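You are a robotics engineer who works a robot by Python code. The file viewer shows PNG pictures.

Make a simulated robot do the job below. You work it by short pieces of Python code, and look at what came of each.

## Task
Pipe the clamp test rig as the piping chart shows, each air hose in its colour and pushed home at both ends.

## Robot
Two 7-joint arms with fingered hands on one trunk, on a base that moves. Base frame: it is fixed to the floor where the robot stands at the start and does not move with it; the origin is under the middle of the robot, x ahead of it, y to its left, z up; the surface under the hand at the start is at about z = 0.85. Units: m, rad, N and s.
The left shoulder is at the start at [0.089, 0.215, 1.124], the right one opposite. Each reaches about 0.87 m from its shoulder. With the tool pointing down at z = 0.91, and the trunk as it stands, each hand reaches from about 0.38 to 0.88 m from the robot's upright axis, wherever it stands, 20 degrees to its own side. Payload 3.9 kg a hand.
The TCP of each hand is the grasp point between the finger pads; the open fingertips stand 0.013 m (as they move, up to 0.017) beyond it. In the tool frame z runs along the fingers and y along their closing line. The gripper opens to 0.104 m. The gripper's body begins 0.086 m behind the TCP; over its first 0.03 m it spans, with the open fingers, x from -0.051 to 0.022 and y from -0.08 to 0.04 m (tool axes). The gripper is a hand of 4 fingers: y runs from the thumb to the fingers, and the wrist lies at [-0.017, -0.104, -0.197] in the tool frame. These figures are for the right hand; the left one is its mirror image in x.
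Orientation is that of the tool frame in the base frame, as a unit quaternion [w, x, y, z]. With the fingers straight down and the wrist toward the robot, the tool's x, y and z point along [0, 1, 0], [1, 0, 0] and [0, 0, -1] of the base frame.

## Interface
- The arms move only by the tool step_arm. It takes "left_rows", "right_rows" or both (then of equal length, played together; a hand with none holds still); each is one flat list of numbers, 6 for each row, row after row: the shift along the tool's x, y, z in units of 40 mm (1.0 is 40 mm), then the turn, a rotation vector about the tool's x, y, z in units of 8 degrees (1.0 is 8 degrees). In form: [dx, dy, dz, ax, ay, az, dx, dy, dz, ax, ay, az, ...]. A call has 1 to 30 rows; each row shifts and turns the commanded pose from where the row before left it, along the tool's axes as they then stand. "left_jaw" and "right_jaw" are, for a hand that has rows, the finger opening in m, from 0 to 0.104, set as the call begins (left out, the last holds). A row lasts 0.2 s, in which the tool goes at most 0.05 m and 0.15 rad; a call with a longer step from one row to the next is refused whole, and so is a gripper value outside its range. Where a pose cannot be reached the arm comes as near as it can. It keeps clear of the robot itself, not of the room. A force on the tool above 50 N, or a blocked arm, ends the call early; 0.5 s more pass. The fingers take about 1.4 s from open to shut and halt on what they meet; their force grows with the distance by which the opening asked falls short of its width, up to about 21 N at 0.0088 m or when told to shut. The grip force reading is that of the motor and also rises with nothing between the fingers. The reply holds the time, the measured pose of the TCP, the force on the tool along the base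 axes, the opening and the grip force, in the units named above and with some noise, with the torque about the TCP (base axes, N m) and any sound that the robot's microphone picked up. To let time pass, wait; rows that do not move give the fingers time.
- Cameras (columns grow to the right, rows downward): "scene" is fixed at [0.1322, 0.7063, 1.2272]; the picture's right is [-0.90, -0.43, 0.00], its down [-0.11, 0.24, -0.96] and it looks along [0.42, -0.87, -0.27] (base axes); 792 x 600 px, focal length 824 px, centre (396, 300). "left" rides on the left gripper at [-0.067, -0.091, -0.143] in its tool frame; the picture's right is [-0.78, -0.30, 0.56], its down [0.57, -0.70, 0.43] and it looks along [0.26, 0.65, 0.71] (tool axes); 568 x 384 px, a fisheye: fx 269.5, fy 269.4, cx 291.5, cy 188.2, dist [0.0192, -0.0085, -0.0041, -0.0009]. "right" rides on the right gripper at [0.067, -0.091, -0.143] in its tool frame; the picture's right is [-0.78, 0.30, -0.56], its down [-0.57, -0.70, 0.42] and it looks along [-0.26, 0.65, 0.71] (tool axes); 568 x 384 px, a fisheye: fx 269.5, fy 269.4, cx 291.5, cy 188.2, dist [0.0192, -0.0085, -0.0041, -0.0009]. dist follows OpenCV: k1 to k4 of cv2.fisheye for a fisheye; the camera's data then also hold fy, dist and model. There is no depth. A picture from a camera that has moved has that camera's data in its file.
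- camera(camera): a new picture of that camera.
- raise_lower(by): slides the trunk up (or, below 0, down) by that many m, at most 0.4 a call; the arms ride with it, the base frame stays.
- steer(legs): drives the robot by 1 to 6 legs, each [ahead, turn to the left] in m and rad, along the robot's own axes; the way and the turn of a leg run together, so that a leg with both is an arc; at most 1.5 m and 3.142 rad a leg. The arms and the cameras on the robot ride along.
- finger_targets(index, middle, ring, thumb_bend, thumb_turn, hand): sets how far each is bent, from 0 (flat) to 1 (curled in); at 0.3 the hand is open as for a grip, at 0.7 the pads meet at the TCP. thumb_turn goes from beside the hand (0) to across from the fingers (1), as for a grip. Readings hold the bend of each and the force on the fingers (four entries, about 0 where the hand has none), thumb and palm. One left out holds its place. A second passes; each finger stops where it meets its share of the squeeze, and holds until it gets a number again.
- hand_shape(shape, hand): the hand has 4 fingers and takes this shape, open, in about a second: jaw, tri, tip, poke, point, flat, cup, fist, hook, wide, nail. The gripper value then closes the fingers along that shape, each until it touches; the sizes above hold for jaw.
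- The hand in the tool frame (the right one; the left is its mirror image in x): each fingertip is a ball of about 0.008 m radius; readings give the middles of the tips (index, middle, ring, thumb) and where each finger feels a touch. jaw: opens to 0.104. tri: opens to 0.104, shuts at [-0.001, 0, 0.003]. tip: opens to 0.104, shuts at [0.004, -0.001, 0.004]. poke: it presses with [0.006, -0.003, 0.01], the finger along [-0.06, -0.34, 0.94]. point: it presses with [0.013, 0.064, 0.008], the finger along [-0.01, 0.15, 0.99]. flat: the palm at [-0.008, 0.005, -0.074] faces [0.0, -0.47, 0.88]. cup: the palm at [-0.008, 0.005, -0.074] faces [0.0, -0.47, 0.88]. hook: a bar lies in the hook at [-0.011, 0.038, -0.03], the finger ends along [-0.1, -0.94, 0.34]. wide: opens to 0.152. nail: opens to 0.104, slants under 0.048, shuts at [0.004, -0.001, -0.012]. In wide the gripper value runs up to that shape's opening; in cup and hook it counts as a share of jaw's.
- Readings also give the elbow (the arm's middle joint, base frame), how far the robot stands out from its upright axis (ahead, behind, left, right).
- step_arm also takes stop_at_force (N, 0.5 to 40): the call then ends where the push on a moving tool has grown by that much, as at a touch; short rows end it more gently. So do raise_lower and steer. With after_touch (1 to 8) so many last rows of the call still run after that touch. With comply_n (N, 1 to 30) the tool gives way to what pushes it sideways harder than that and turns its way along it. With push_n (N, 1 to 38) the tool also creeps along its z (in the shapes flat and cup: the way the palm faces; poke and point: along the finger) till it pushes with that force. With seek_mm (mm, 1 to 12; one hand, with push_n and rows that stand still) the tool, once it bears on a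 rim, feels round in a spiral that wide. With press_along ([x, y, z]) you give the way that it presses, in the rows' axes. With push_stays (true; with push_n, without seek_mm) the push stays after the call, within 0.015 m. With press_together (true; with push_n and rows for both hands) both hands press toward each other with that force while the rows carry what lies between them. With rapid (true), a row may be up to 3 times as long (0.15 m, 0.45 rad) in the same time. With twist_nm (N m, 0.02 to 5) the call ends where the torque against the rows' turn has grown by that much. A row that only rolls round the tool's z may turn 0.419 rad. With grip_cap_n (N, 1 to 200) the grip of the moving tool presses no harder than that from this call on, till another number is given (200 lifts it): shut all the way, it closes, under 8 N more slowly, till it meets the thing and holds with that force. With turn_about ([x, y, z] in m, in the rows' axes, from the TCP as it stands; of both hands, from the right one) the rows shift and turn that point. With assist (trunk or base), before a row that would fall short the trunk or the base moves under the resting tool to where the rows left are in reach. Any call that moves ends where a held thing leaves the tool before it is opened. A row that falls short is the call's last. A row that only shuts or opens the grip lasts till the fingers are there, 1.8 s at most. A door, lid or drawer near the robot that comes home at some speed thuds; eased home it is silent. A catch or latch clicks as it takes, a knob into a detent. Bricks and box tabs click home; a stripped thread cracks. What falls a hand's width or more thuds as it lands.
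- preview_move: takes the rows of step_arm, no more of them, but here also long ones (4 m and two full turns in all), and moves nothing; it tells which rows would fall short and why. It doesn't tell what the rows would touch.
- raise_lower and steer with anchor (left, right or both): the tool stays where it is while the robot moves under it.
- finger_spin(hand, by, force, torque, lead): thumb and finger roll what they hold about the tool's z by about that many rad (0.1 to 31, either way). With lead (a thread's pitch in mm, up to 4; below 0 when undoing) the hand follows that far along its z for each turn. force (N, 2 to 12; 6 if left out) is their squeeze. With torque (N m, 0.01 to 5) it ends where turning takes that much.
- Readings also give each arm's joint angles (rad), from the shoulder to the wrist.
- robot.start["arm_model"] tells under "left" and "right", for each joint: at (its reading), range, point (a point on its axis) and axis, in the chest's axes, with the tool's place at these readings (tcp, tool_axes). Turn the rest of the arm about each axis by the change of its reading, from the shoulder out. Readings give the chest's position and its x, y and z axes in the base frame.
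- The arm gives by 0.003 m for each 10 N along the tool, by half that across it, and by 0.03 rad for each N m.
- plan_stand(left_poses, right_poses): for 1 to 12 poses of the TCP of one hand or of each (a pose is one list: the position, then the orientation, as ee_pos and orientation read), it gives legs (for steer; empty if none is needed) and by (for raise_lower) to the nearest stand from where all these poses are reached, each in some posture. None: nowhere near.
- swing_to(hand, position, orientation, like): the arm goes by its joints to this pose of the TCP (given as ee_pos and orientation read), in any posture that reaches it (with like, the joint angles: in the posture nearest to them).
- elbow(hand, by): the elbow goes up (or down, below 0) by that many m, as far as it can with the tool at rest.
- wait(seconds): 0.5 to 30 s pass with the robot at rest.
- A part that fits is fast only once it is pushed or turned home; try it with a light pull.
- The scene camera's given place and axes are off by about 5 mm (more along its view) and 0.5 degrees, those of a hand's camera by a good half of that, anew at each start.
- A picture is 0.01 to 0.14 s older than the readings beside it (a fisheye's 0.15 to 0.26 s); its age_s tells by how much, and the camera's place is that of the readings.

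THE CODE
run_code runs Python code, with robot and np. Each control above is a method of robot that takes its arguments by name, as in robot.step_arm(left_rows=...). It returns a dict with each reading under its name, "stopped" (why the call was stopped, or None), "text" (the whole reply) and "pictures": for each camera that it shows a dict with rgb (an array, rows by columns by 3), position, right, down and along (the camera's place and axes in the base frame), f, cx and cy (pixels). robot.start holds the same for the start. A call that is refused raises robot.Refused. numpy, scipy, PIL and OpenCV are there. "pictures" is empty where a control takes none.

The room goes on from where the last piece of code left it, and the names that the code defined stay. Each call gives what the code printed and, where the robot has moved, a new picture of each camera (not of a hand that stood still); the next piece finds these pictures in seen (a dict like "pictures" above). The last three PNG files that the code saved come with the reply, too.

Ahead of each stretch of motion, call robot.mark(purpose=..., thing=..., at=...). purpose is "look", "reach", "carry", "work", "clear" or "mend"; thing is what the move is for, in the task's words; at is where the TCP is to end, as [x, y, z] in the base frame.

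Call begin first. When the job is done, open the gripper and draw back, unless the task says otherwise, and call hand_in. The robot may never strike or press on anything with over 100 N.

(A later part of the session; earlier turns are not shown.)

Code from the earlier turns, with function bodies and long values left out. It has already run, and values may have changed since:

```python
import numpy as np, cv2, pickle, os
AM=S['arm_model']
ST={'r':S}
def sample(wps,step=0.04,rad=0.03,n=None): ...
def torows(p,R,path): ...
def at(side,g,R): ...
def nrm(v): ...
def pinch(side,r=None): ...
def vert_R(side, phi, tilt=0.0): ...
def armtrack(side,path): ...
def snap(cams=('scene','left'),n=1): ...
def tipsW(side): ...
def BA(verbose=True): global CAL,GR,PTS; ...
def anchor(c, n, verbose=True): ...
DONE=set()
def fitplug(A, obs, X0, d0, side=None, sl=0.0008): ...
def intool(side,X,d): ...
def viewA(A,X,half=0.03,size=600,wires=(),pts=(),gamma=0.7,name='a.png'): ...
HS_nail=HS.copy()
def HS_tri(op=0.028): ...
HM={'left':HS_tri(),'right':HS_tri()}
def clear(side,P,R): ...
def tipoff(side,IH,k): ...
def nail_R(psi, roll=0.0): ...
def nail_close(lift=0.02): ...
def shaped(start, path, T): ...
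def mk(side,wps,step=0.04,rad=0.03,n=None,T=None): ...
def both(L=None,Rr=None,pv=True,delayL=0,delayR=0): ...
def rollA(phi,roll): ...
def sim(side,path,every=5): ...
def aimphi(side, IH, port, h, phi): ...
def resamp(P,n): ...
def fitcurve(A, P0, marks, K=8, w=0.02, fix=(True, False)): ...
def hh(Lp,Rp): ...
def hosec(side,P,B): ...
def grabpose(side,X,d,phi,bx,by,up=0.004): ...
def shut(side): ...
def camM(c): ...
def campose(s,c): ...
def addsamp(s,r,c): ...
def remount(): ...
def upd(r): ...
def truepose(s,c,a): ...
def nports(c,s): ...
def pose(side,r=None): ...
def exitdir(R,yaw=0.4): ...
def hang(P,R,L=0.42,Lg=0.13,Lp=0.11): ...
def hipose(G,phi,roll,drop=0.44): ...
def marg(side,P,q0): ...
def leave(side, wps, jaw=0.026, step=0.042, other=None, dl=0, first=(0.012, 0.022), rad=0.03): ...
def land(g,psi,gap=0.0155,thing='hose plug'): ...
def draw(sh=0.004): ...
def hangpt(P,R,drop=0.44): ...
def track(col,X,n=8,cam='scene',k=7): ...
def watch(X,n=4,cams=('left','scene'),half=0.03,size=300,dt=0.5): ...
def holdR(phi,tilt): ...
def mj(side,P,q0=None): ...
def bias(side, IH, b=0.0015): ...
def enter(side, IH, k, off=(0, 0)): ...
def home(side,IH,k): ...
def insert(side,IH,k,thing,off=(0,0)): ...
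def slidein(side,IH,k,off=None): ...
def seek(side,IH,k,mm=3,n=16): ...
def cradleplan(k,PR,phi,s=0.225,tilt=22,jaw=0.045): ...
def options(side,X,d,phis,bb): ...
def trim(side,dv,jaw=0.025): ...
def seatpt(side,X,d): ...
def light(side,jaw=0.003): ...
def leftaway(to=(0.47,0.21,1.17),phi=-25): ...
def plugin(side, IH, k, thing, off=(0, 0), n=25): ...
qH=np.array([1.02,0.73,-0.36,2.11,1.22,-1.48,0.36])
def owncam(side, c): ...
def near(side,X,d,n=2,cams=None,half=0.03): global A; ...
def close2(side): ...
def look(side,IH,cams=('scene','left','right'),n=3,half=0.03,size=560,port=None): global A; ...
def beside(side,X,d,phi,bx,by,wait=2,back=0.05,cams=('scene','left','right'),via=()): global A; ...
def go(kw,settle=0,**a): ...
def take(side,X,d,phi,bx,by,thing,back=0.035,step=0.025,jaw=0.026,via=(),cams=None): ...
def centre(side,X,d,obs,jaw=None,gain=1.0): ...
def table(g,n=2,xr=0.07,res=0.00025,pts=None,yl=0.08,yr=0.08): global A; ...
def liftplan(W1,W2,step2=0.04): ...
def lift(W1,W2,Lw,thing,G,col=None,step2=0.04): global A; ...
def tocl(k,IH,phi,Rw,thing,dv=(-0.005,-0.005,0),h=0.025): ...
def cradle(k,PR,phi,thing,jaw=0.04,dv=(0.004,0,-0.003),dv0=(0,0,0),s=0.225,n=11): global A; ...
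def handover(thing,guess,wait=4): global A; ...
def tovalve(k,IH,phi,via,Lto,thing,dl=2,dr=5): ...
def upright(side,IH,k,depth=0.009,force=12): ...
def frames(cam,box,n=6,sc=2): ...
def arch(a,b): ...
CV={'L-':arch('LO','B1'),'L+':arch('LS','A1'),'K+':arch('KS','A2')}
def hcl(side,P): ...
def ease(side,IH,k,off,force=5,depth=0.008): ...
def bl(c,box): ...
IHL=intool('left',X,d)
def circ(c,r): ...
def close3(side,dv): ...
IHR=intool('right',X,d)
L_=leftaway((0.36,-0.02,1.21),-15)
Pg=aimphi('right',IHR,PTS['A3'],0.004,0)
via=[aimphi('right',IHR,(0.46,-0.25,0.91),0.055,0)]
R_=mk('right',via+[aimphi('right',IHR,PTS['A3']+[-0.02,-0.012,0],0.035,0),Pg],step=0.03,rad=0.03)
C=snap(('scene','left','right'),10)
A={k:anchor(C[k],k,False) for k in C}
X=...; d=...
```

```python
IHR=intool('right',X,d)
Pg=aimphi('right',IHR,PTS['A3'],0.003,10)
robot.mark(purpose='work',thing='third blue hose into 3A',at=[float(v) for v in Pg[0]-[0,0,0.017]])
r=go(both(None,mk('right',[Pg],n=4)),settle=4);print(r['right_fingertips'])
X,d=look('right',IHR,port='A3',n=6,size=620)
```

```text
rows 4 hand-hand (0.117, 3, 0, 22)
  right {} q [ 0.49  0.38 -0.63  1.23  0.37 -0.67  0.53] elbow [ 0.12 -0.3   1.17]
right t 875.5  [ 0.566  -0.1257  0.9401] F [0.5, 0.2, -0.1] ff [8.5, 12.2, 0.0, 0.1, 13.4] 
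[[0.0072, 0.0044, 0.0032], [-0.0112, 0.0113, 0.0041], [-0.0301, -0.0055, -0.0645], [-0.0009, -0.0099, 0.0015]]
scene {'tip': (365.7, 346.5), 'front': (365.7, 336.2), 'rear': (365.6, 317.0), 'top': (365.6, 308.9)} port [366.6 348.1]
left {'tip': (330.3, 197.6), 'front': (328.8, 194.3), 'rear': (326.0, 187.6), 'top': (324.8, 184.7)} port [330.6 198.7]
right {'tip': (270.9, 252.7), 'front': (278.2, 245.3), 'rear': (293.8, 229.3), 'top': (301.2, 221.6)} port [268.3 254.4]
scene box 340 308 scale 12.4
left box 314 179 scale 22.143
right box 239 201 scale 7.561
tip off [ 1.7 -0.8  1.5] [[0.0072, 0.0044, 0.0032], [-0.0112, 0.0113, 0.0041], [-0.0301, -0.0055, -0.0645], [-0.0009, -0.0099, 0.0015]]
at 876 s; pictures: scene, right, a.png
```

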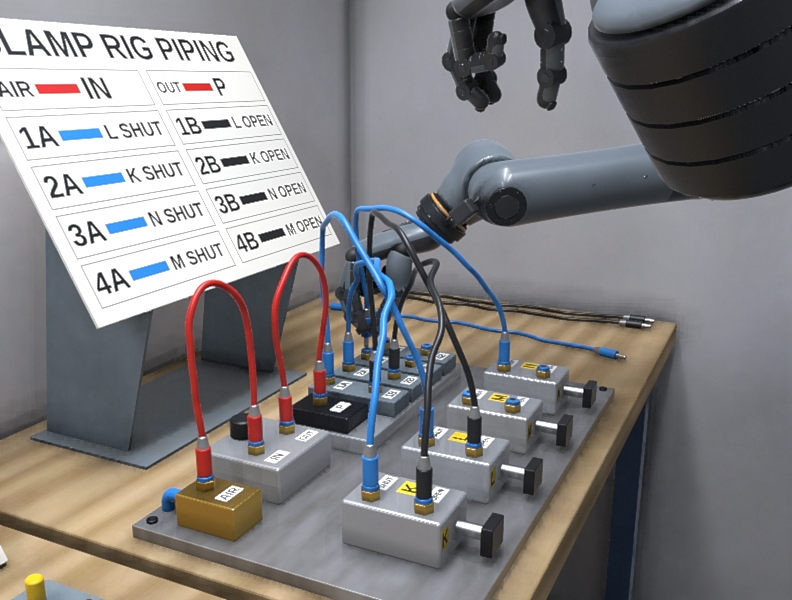

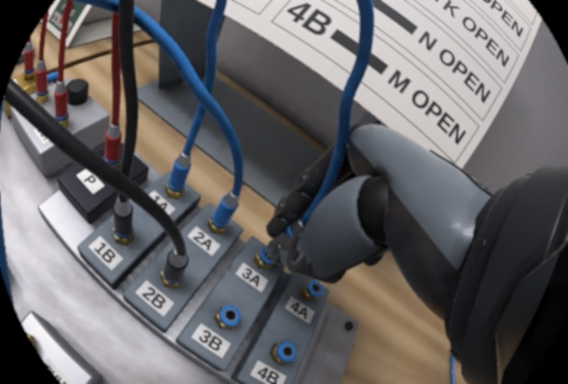

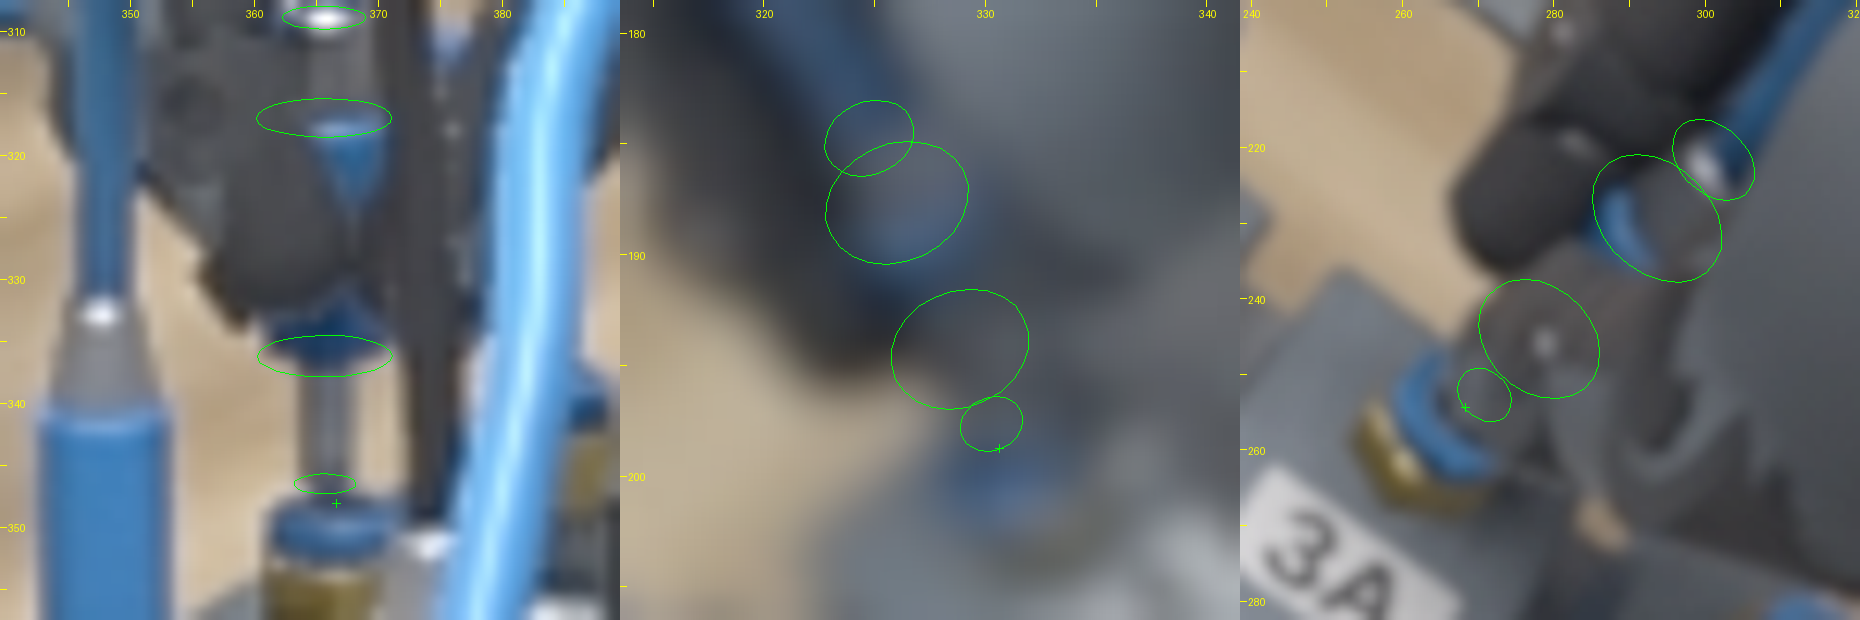

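```python
def ease(side,IH,k,off,force=6,depth=0.008):
    p,R=pose(side);e=tipoff(side,IH,k);o=np.r_[off,0]
    path=[(p-o-[0,0,max(0,e[2]-0.003)],R)]+[(p-o-[0,0,e[2]-z],R) for z in (min(0.001,e[2]-0.0005),-0.001,-0.003,-0.0055,-depth)]
    r=upd(robot.step_arm(**{side+'_rows':torows(p,R,path)},stop_at_force=force));e=tipoff(side,IH,k)
    print('ease',r['t'],r['stopped'] and r['stopped'][:16],np.round(e*1000,1),r[side+'_force'],r[side+'_finger forces'],r.get('heard'));return e
e=ease('right',IHR,'A3',(0.0012,-0.0006))
if e[2]<-0.0035:
    e=upright('right',IHR,'A3',depth=0.0135+e[2]+0.011,force=26)
X,d=look('right',IHR,port='A3',n=3,size=620)
```

```text
ease 877.3 stopped in row 6 [-0.4 -0.3 -2.7] [-0.7, -0.4, -0.3] [9.1, 12.4, 0.1, 0.1, 15.7, 0.0] None
scene {'tip': (367.0, 350.2), 'front': (367.0, 339.9), 'rear': (366.9, 320.7), 'top': (366.9, 312.6)} port [366.6 348.1]
left {'tip': (331.3, 199.4), 'front': (329.8, 196.1), 'rear': (327.0, 189.5), 'top': (325.8, 186.7)} port [330.7 198.7]
right {'tip': (272.0, 254.3), 'front': (279.4, 246.9), 'rear': (295.1, 231.0), 'top': (302.5, 223.4)} port [273.4 252.3]
scene box 341 311 scale 12.4
left box 315 181 scale 22.143
right box 240 203 scale 7.561
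tip off [-0.4 -0.3 -2.7] [[0.0072, 0.0044, 0.0032], [-0.0108, 0.0101, 0.0037], [-0.0301, -0.0055, -0.0645], [-0.0008, -0.0087, 0.0026]]
at 877 s; pictures: scene, right, a.png
```

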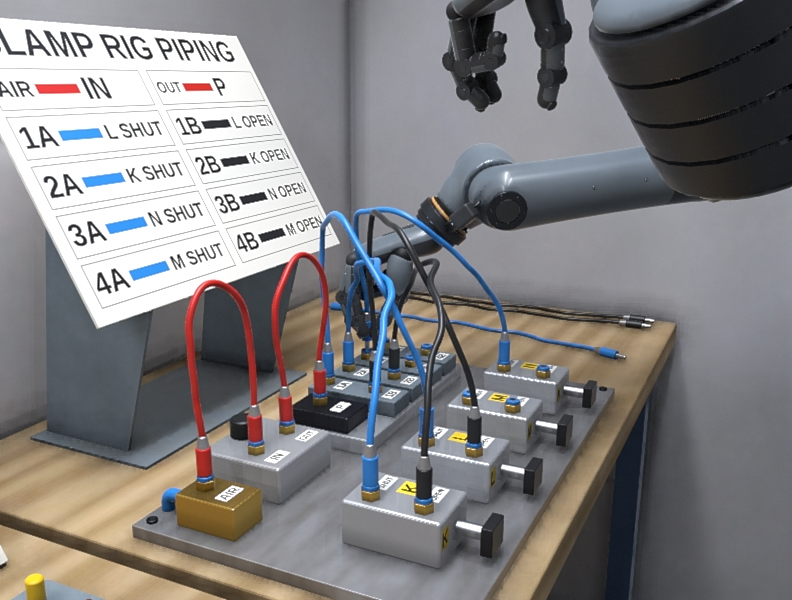

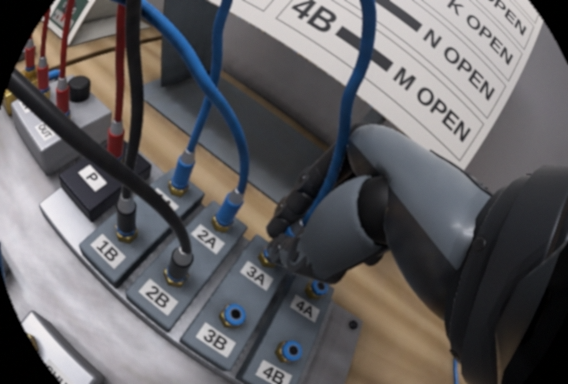

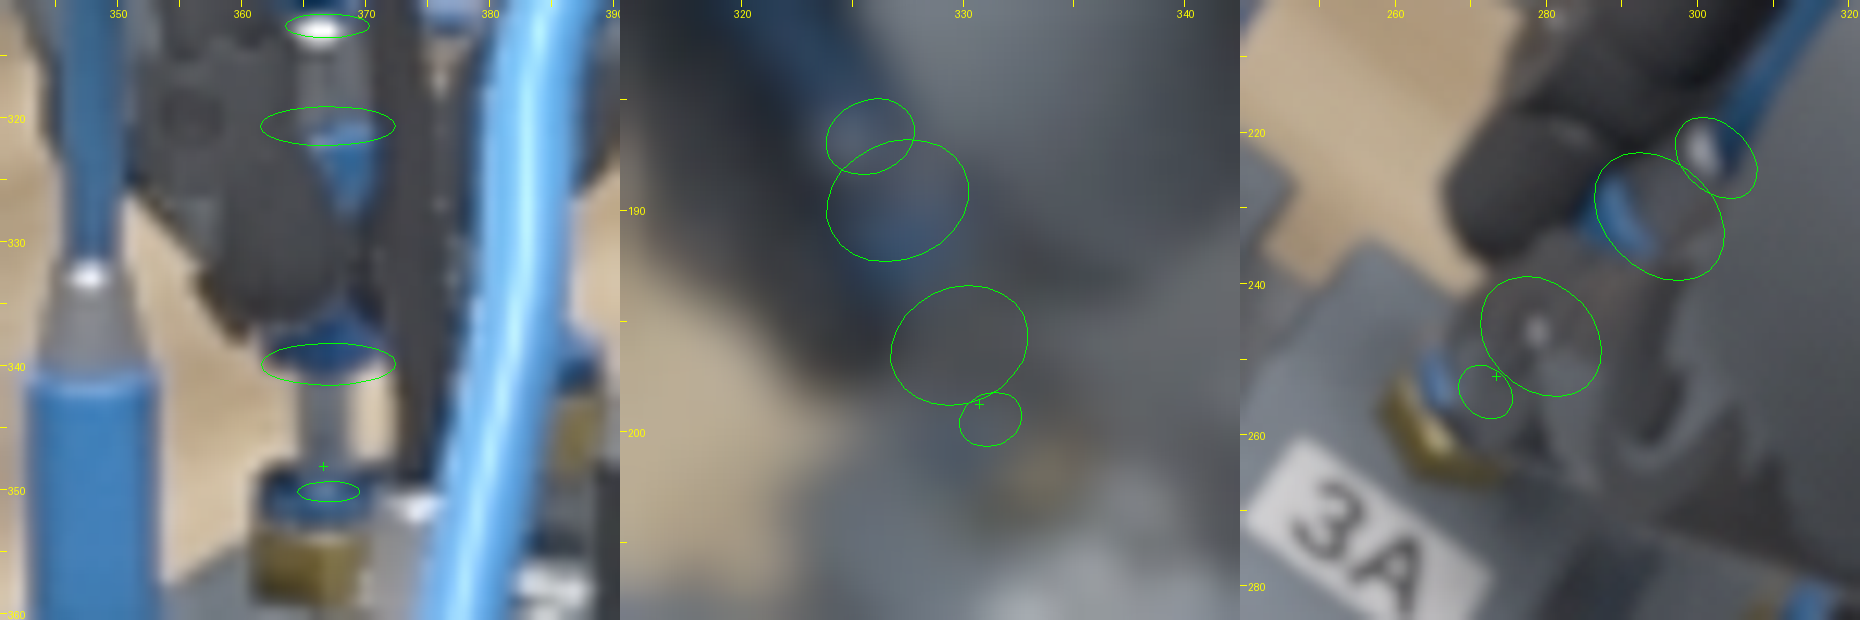

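```python
e=upright('right',IHR,'A3',depth=0.021,force=26)
X,d=look('right',IHR,cams=('scene','right'),port='A3',n=3,size=620)
```

```text
None [ -0.3  -1.2 -10.8] [-3.9, -1.6, 15.3] [12.0, 19.8, 0.2, 0.0, 25.8, 0.0] None
scene {'tip': (367.3, 356.3), 'front': (367.4, 346.1), 'rear': (367.6, 327.1), 'top': (367.7, 319.0)} port [366.6 348.1]
right {'tip': (272.1, 254.3), 'front': (279.5, 246.9), 'rear': (295.1, 231.0), 'top': (302.5, 223.4)} port [277.2 246.9]
scene box 343 318 scale 12.917
right box 240 203 scale 7.561
tip off [ -0.3  -1.2 -10.8] [[0.007, -0.0004, 0.0016], [-0.0114, 0.0113, 0.0055], [-0.0301, -0.0055, -0.0645], [-0.0002, -0.0082, 0.0021]]
at 879 s; pictures: scene, right, left, a.png
```

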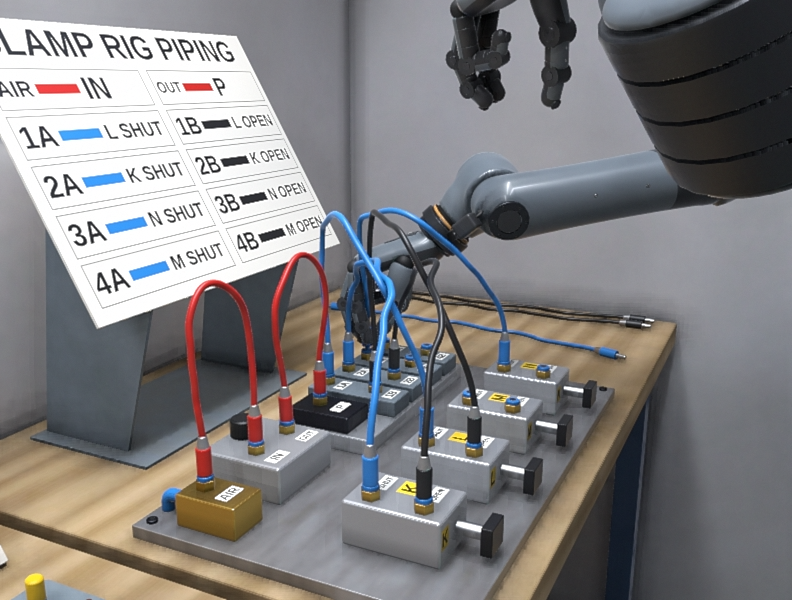

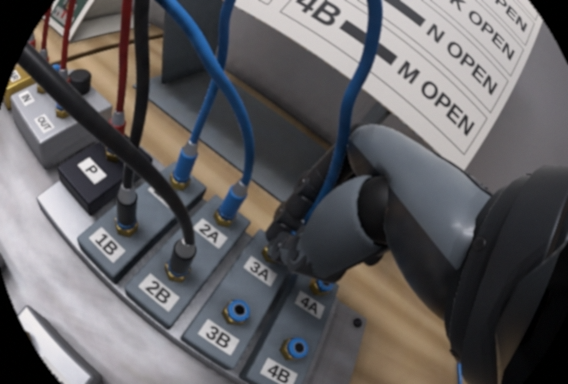

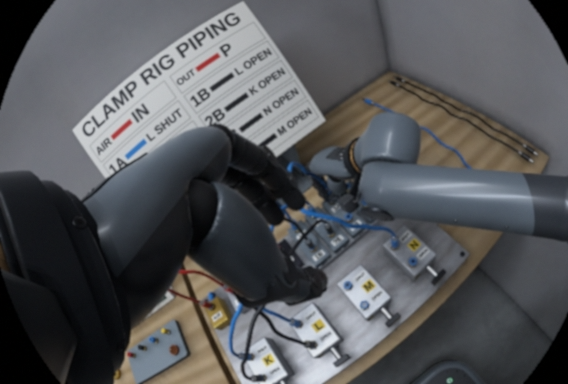

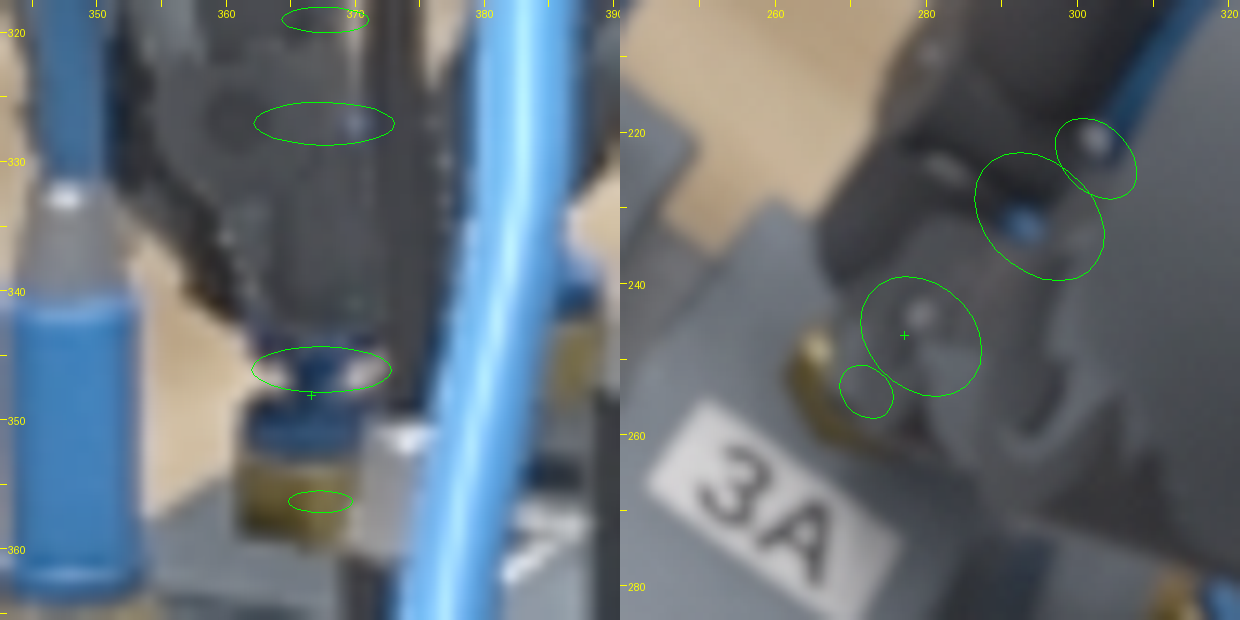

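```python
def more(side,IH,k,dz=0.008,force=18):
    p,R=pose(side);F=np.array(ST['r'][side+'_force']);lat=np.r_[np.clip(F[:2]*0.00025,-0.0015,0.0015),0]
    path=[(p+lat*min(1,f*2)-[0,0,dz*f],R) for f in (0.25,0.5,0.75,1)]
    r=upd(robot.step_arm(**{side+'_rows':torows(p,R,path)},stop_at_force=force));e=tipoff(side,IH,k)
    print('more',r['t'],r['stopped'] and r['stopped'][:16],np.round(e*1000,1),r[side+'_force'],r[side+'_finger forces'],r.get('heard'));return r.get('heard')
h=more('right',IHR,'A3',0.010)
X,d=look('right',IHR,cams=('scene','right'),port='A3',n=3,size=620)
```

```text
more 880.4 None [  0.5   0.1 -15.6] [-6.6, -1.0, 24.6] [6.4, 20.0, 0.1, 0.1, 29.0, 0.0] snap
scene {'tip': (366.3, 360.3), 'front': (366.4, 350.1), 'rear': (366.7, 331.1), 'top': (366.9, 323.1)} port [366.6 348.1]
right {'tip': (271.6, 253.0), 'front': (279.0, 245.5), 'rear': (294.6, 229.5), 'top': (302.1, 221.8)} port [280.6 244.2]
scene box 342 322 scale 12.917
right box 240 202 scale 7.561
tip off [  0.5   0.1 -15.6] [[0.007, -0.0023, 0.0009], [-0.0102, 0.0106, 0.0036], [-0.0301, -0.0055, -0.0645], [-0.0002, -0.0092, 0.0027]]
at 880 s; pictures: scene, right, a.png
```

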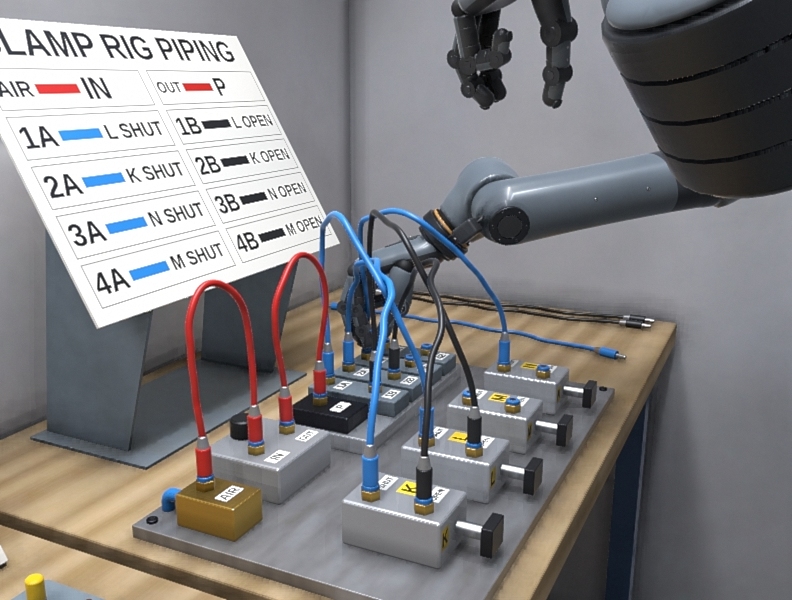

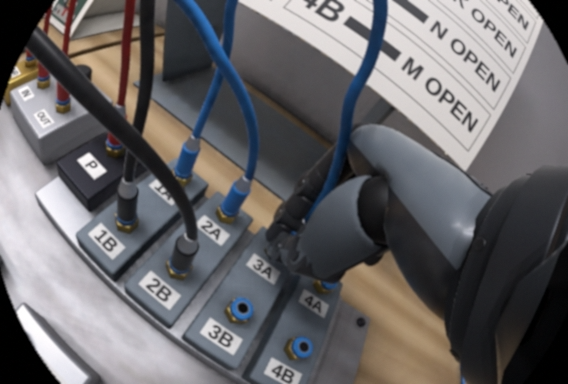

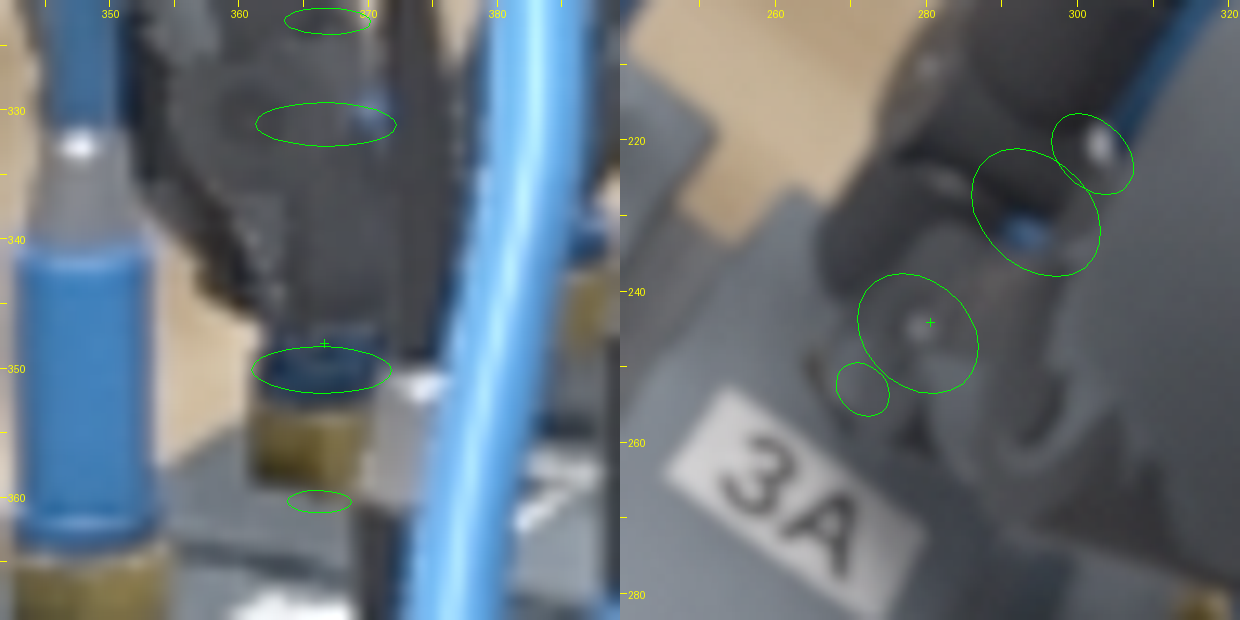

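```python
DONE.add('A3');SKIP={'A3'};p,R=pose('right')
g=np.array([0.325,-0.559,0.857]);psi=np.pi
hov=at('right',g+[0,0.034,0.05],nail_R(psi))
kw=leave('right',[(p+[0.0,-0.06,0.05],R),((0.46,-0.34,0.98),vert_R('right',np.radians(-50))),hov],first=(0.005,0.02),step=0.04)
assert ST['ok']
HM['right']=HS_nail;print(clear('right',*hov)['wall'])
robot.mark(purpose='reach',thing='black hose for 3B to N OPEN',at=[float(v) for v in hov[0]])
r=go(kw,right_jaw=0.028);print(r['stopped'],r.get('heard'),r['right_force'])
r=upd(robot.hand_shape(shape='nail',hand='right'));HM['right']=HS_nail
SKIP=set()
table(g,pts=[g],yl=0.06,yr=0.08)
```

```text
rows 23 hand-hand (0.126, 3, 0, 22)
  right {'blocks': (0.01, 0, 12)} q [ 0.1   0.37  0.02  1.28 -0.25 -1.56  1.83] elbow [ 0.   -0.33  1.14]
(0.047, 2)
right t 885.4  [ 0.3196 -0.5233  0.8967] F [0.1, -0.3, 0.1] ff [0.0, 0.0, 0.0, 0.2, 0.0] 
None None [0.1, -0.3, 0.1]
at 886 s; pictures: scene, right, left, a.png
```

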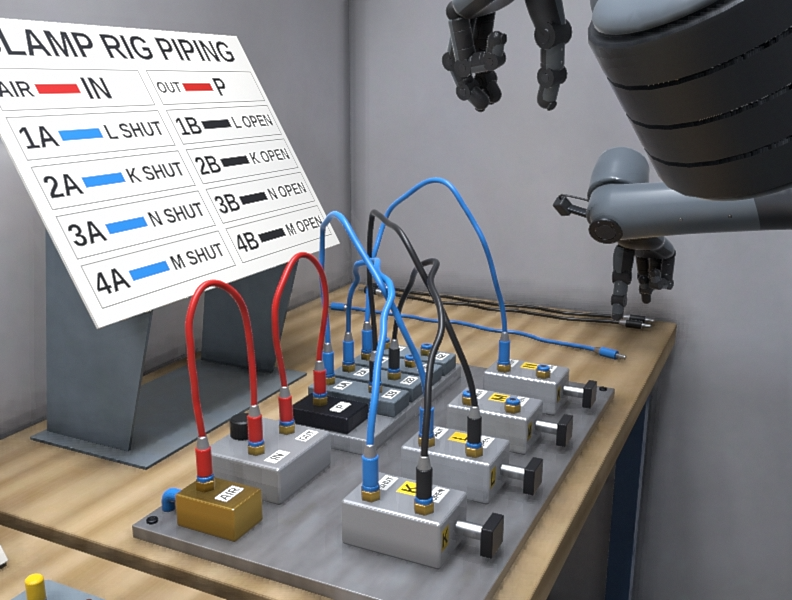

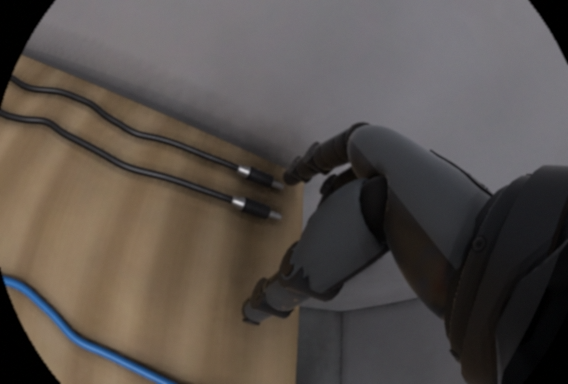

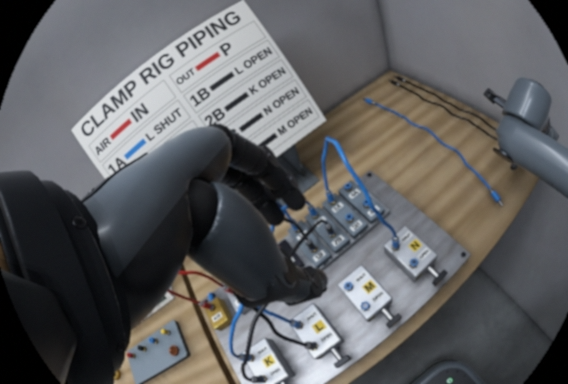

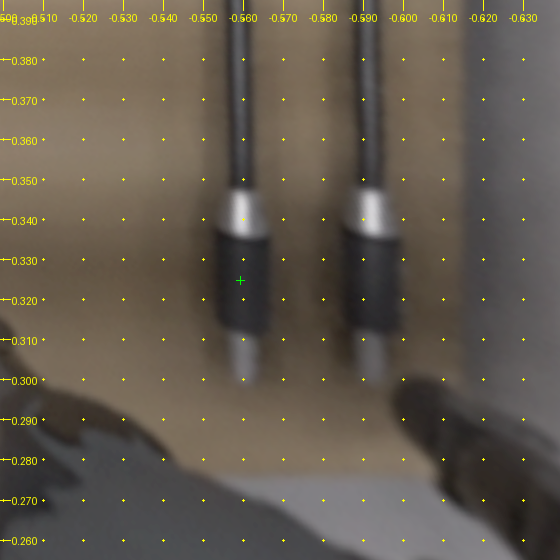

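```python
g=np.array([0.3245,-0.5598,0.857])
land(g,np.radians(180),gap=0.0148,thing='third black hose, near plug')
print(ST['r']['right_fingertips'],pose('right')[0])
C=snap(('scene','right','left'),2);A={k:anchor(C[k],k,False) for k in C};viewA({k:A[k] for k in ('right','scene')},g+[0,-0.02,0.03],0.06,600,name='b.png')
draw(0.007)
table(g,pts=tipsW('right')[[0,3]],xr=0.05,yl=0.08,yr=0.08)
```

```text
land None [[ 0.3191 -0.5749  0.8623]
 [ 0.3291 -0.508   0.8646]] [1.3, -0.2, 0.7] [1.7, 0.1, 0.0, 0.0, 0.1, 0.0]
[[0.0096, 0.0328, -0.0088], [-0.0107, -0.003, -0.0466], [-0.0297, -0.0081, -0.0547], [-0.0005, -0.0341, -0.0114]] [ 0.3196 -0.5408  0.8533]
right box 219 72 scale 3.333
scene box 602 265 scale 8.333
draw stopped in row 6 ( 0.019 [[ 0.3235 -0.5528  0.8598]
 [ 0.3266 -0.517   0.862 ]] [-0.1, -0.5, -0.1]
at 890 s; pictures: scene, right, b.png, a.png
```

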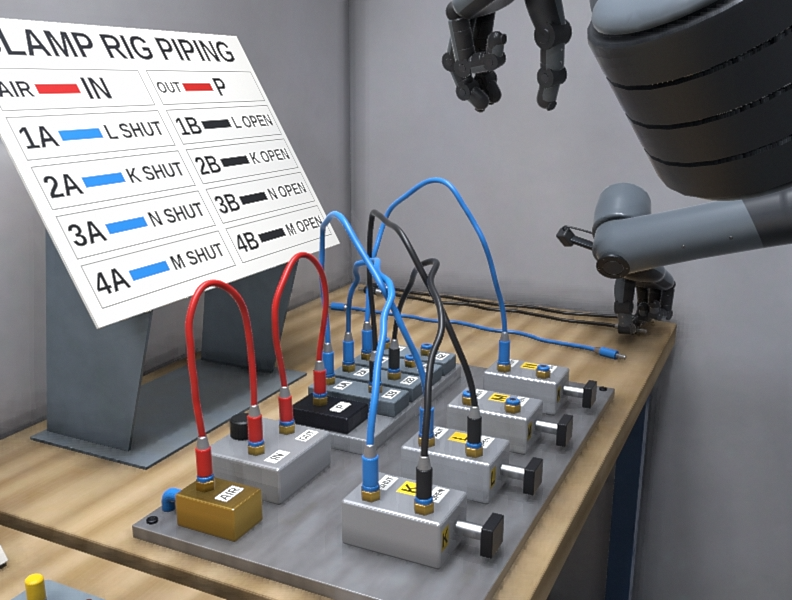

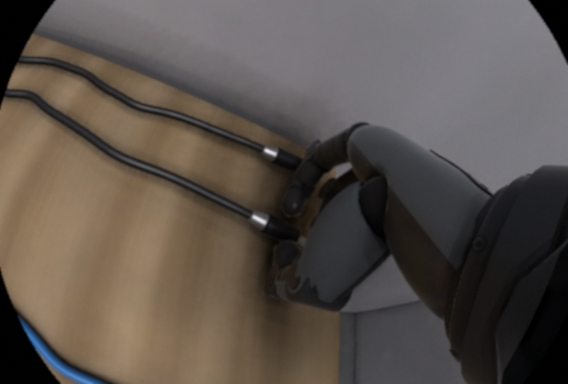

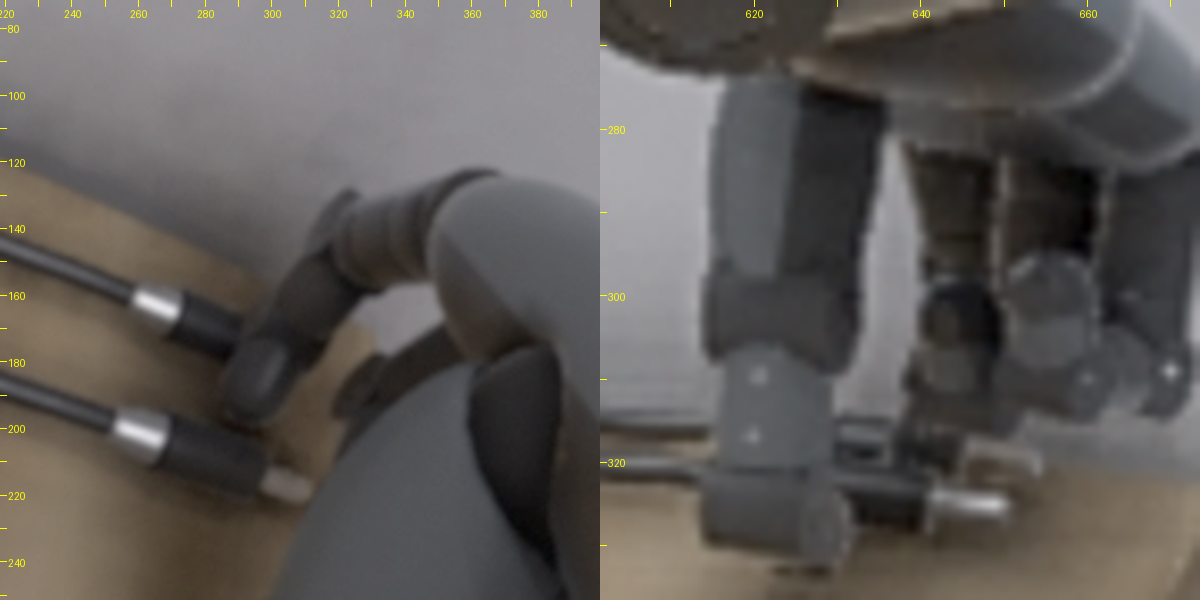

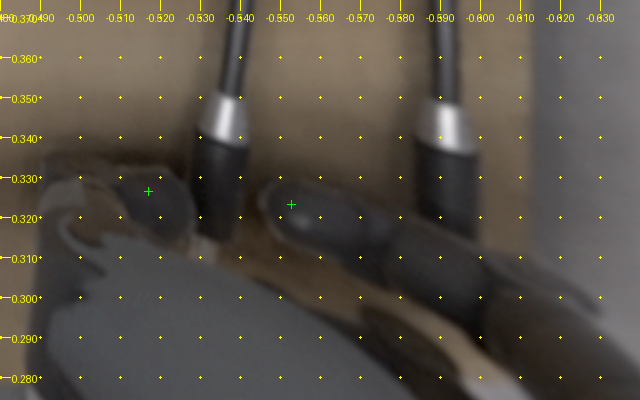

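```python
p,R=pose('right');dn=[float(v) for v in R.T@np.array([0,0,-1.])]
r=upd(robot.step_arm(right_rows=[0]*18,push_n=3,press_along=dn));print(np.round(pinch('right'),4),r['right_force'],r['right_finger forces'],r['right_touch'])
if pinch('right')[:,2].max()<0.8605:
    r=nail_close()
```

```text
[[ 0.3226 -0.5514  0.8578]
 [ 0.3253 -0.5163  0.8594]] [-0.4, 0.2, 1.5] [0.7, 0.0, 0.1, 0.1, 0.8, 0.0] [[0.0094, 0.0164, -0.0036], None, None, [0.005, -0.0133, -0.004]]
Traceback (most recent call last):
  File "code276", line 3, in <module>
    if pinch('right')[:,2].max()<0.8605:
       ~~~~~~~~~~~~~~^^^^^
TypeError: tuple indices must be integers or slices, not tuple
at 891 s; pictures: scene
```

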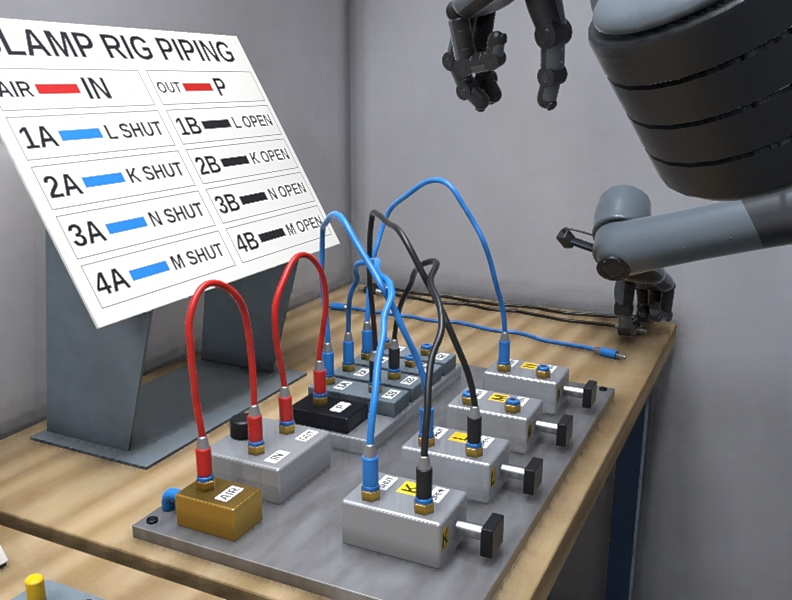

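```python
r=nail_close()
assert r['right_finger forces'][0]>2.5
C=snap(('scene','left'),2);A={k:anchor(C[k],k,False) for k in C}
CV['N+']=fitcurve(A,arch('NS','A3'),{'scene':np.array([(503,310),(497,265),(478,220),(455,190),(435,179),(405,197),(383,222),(374,260)]),'left':np.array([(380,222),(360,192),(345,160),(332,139),(324,150),(326,180)])},fix=(True,True))[0]
print(np.round(CV['N+'][::2],3).tolist())
SKIP={'NO'};G=np.array([0.325,-0.20,0.99]);PH=hipose(G,52,15);HM['left']=HS_tri(0.028)
for phi in (-40,-25,-10,5,20):
    Pg,Rg,ring=grabpose('left',G+[0.012,0.01,0],np.array([0,0,-1.]),phi,25,8);pre=(Pg+0.06*nrm(ring*[1,1,0])+[0,0,0.01],Rg)
    Pi=aimphi('left',IHL,PTS['NO'],-0.014,phi)
    print(phi,mj('left',pre),mj('left',(Pg,Rg)),mj('left',Pi),{k:v for k,v in clear('left',*Pi).items() if v[0]<0.02},[hcl('left',a)['N+'] for a in (pre,(Pg,Rg),Pi)],min(hcl('left',pre).values()))
print(mj('right',PH,qH),PH[0])
```

```text
shut [5.1, 0.1, 0.0, 0.0, 5.1, 0.0] [-1.3, -0.7, 3.1] [[ 0.3235 -0.5455  0.8579]
 [ 0.3246 -0.5208  0.86  ]]
lift None [4.1, 0.1, 0.0, 0.1, 4.2, 0.0] 0.008 [0.008, 0.0088, -0.0124] [0.0004, -0.0138, -0.0126]
[[0.403, -0.149, 0.947], [0.403, -0.139, 0.981], [0.406, -0.129, 1.015], [0.414, -0.123, 1.048], [0.43, -0.122, 1.079], [0.454, -0.127, 1.104], [0.486, -0.136, 1.114], [0.518, -0.142, 1.103], [0.542, -0.143, 1.078], [0.557, -0.141, 1.046], [0.564, -0.138, 1.012], [0.566, -0.133, 0.978], [0.567, -0.127, 0.943]]
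-40 (0.84, 2) (0.75, 2) (0.75, 2) {'blocks': (0.018, 12), 'ports': (-0.002, 5)} [0.0, 0.016, -0.001] 0.0
-25 (0.75, 4) (0.7, 2) (0.7, 2) {'blocks': (0.017, 12), 'ports': (-0.008, 5)} [-0.009, 0.025, -0.01] -0.009
-10 (0.71, 4) (0.64, 2) (0.64, 2) {'blocks': (0.017, 12), 'ports': (-0.004, 5)} [0.01, 0.03, -0.004] 0.01
5 (0.72, 4) (0.55, 2) (0.56, 2) {'blocks': (0.017, 12), 'ports': (-0.003, 1)} [0.029, 0.035, -0.004] 0.029
20 (0.6, 6) (0.44, 2) (0.45, 2) {'blocks': (0.017, 12), 'ports': (-0.001, 1)} [0.045, 0.038, -0.001] 0.045
(0.43, 6) [ 0.4163 -0.2333  1.4176]
at 894 s; pictures: scene, right
```

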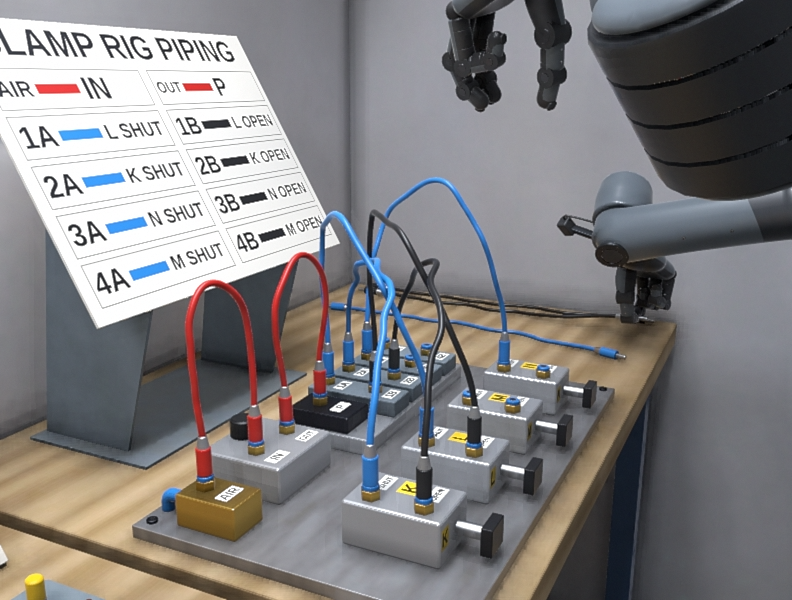

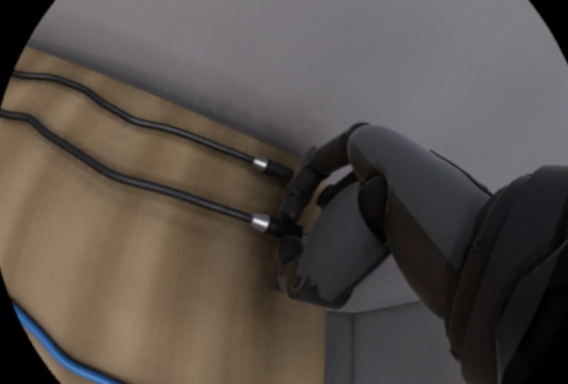

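```python
HM['right']=HS_nail
for phi in (-60,-40,-20,0):
  for roll in (0,12):
    for xy in ((0.56,-0.52),(0.62,-0.52)):
        P=(np.array([*xy,1.32]),rollA(phi,roll));
        W1=[((0.40,-0.51,0.98),rollA((-90+phi)/2-10,0)),((0.5*(0.42+xy[0]),-0.52,1.13),rollA(phi-5,roll/2)),P]
        R1=mk('right',W1,step=0.047,rad=0.06);tr=armtrack('right',R1);rg=np.array(AM['right']['range']);m=np.array([np.minimum(a[0]-rg[:,0],rg[:,1]-a[0]) for a in tr])
        print(phi,roll,xy,'m %.2f'%m.min(),'j',np.unravel_index(m.argmin(),m.shape)[1]+1,'hang',np.round(hangpt(*P),3),'wall',min(clear('right',*a)['wall'][0] for a in R1),'elb %.2f wr %.2f'%(min(a[1][1] for a in tr),min(a[2][1] for a in tr)),np.round(tr[-1][0],2))
```

```text
-60 0 (0.56, -0.52) m 0.28 j 6 hang [ 0.628 -0.448  0.902] wall 0.039 elb -0.38 wr -0.44 [ 1.    0.75 -0.1   1.08  0.15 -1.72  0.88]
-60 0 (0.62, -0.52) m 0.42 j 6 hang [ 0.688 -0.448  0.902] wall 0.04 elb -0.37 wr -0.44 [ 1.34  0.67 -0.27  0.47  0.17 -1.44  0.87]
-60 12 (0.56, -0.52) m 0.35 j 6 hang [ 0.625 -0.448  0.894] wall 0.039 elb -0.39 wr -0.43 [ 0.86  0.75 -0.12  1.27  0.01 -1.65  0.95]
-60 12 (0.62, -0.52) m 0.44 j 6 hang [ 0.685 -0.448  0.894] wall 0.04 elb -0.37 wr -0.43 [ 1.1   0.69 -0.24  0.86  0.01 -1.47  0.97]
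-40 0 (0.56, -0.52) m 0.39 j 6 hang [ 0.599 -0.43   0.902] wall 0.039 elb -0.41 wr -0.47 [ 0.91  0.84 -0.08  1.2   0.39 -1.62  0.61]
-40 0 (0.62, -0.52) m 0.53 j 6 hang [ 0.659 -0.43   0.902] wall 0.039 elb -0.40 wr -0.47 [ 1.2   0.76 -0.23  0.72  0.37 -1.41  0.56]
-40 12 (0.56, -0.52) m 0.51 j 6 hang [ 0.597 -0.43   0.894] wall 0.039 elb -0.42 wr -0.44 [ 0.74  0.85 -0.06  1.42  0.28 -1.5   0.7 ]
-40 12 (0.62, -0.52) m 0.53 j 6 hang [ 0.657 -0.43   0.894] wall 0.039 elb -0.40 wr -0.44 [ 0.96  0.79 -0.18  1.07  0.25 -1.36  0.68]
-20 0 (0.56, -0.52) m 0.49 j 6 hang [ 0.566 -0.422  0.902] wall 0.038 elb -0.44 wr -0.50 [ 0.88  0.95 -0.1   1.22  0.69 -1.52  0.32]
-20 0 (0.62, -0.52) m 0.54 j 6 hang [ 0.626 -0.422  0.902] wall 0.038 elb -0.42 wr -0.50 [ 1.19  0.84 -0.25  0.75  0.65 -1.35  0.2 ]
-20 12 (0.56, -0.52) m 0.54 j 6 hang [ 0.564 -0.423  0.894] wall 0.038 elb -0.44 wr -0.49 [ 0.66  0.97 -0.02  1.46  0.63 -1.34  0.41]
-20 12 (0.62, -0.52) m 0.54 j 6 hang [ 0.624 -0.423  0.894] wall 0.038 elb -0.43 wr -0.49 [ 0.91  0.89 -0.15  1.13  0.59 -1.24  0.34]
0 0 (0.56, -0.52) m 0.55 j 6 hang [ 0.532 -0.426  0.902] wall 0.038 elb -0.46 wr -0.54 [ 0.92  1.04 -0.15  1.13  1.   -1.45 -0.04]
0 0 (0.62, -0.52) m 0.45 j 4 hang [ 0.592 -0.426  0.902] wall 0.038 elb -0.44 wr -0.54 [ 1.34  0.87 -0.36  0.49  0.95 -1.28 -0.27]
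0 12 (0.56, -0.52) m 0.55 j 6 hang [ 0.53  -0.427  0.894] wall 0.038 elb -0.47 wr -0.54 [ 0.67  1.09 -0.03  1.37  1.03 -1.24  0.03]
0 12 (0.62, -0.52) m 0.55 j 6 hang [ 0.59  -0.427  0.894] wall 0.038 elb -0.45 wr -0.54 [ 0.96  0.98 -0.18  1.01  0.98 -1.17 -0.1 ]
at 894 s; pictures: none, as the robot has not moved
```

```python
def lift2plan(W1,W2,nslow=8,dz=0.06,step2=0.04):
    R1=mk('right',W1,step=0.047,rad=0.06);p1,Q1=R1[-1]
    R1=R1[:-1]+[(p1+[0,0,dz*f],Q1) for f in np.linspace(0,1,nslow+1)[:-1]+0.5/nslow]
    st=R1[-1];R2=shaped(st,sample([st]+[(np.array(a,float),b_) for a,b_ in W2],step2,0.06),6)
    sim('right',R1);sim('right',R1+R2);tr=armtrack('right',R1+R2)
    print('rows',len(R1),len(R2),'elbow y',round(min(a[1][1] for a in tr),3),'wrist y',round(min(a[2][1] for a in tr),3),'wall',min(clear('right',*a)['wall'][0] for a in R1+R2))
    print(np.round([hangpt(*a) for a in R2[::3]],3).tolist());return R1
W1=[((0.42,-0.52,0.98),rollA(-82,0)),((0.52,-0.525,1.12),rollA(-76,6)),((0.60,-0.53,1.265),rollA(-72,12))]
W2=[hipose((0.64,-0.45,0.96),-52,12),hipose((0.54,-0.37,0.99),-10,14),hipose((0.42,-0.27,0.99),30,15),PH]
R1=lift2plan(W1,W2)
Pg,Rg,ring=grabpose('left',G+[0.012,0.01,0],np.array([0,0,-1.]),15,27,8);pre=(Pg+0.065*nrm(ring*[1,1,0])+[0,0,0.01],Rg)
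Lw=[((0.325,-0.09,1.11),vert_R('left',np.radians(5),np.radians(22))),pre];SKIP=set()
L_=mk('left',Lw,step=0.028,rad=0.04);sim('left',L_);print([min(hcl('left',a).values()) for a in L_]);kw=both(L_,R1,delayL=8)
```

```text
n 20 margin 0.42 row 8 joint 6 end q [ 1.13  0.67 -0.24  0.8  -0.09 -1.58  1.11] elbow [ 0.23 -0.34  1.36]
  n 45 margin 0.03 row 44 joint 6 end q [ 0.79  0.55  0.32  2.03  1.27 -1.98 -0.13] elbow [ 0.18 -0.35  1.26]
rows 20 25 elbow y -0.397 wrist y -0.448 wall 0.038
[[0.678, -0.472, 0.897], [0.665, -0.462, 0.918], [0.63, -0.434, 0.955], [0.581, -0.395, 0.978], [0.526, -0.353, 0.987], [0.464, -0.305, 0.99], [0.395, -0.252, 0.99], [0.341, -0.212, 0.99], [0.325, -0.2, 0.99]]
  n 11 margin 0.21 row 0 joint 4 end q [ 0.41  0.31 -1.34  1.79 -0.41 -1.29  1.98] elbow [0.08 0.28 1.15]
[0.125, 0.121, 0.111, 0.096, 0.083, 0.071, 0.06, 0.051, 0.045, 0.042, 0.041]
rows 20 hand-hand (0.178, 14, 22, 23)
  left {} q [ 0.41  0.31 -1.34  1.79 -0.41 -1.29  1.98] elbow [0.08 0.28 1.15]
  right {} q [ 1.13  0.67 -0.24  0.8  -0.09 -1.58  1.11] elbow [ 0.23 -0.34  1.36]
at 894 s; pictures: scene
```

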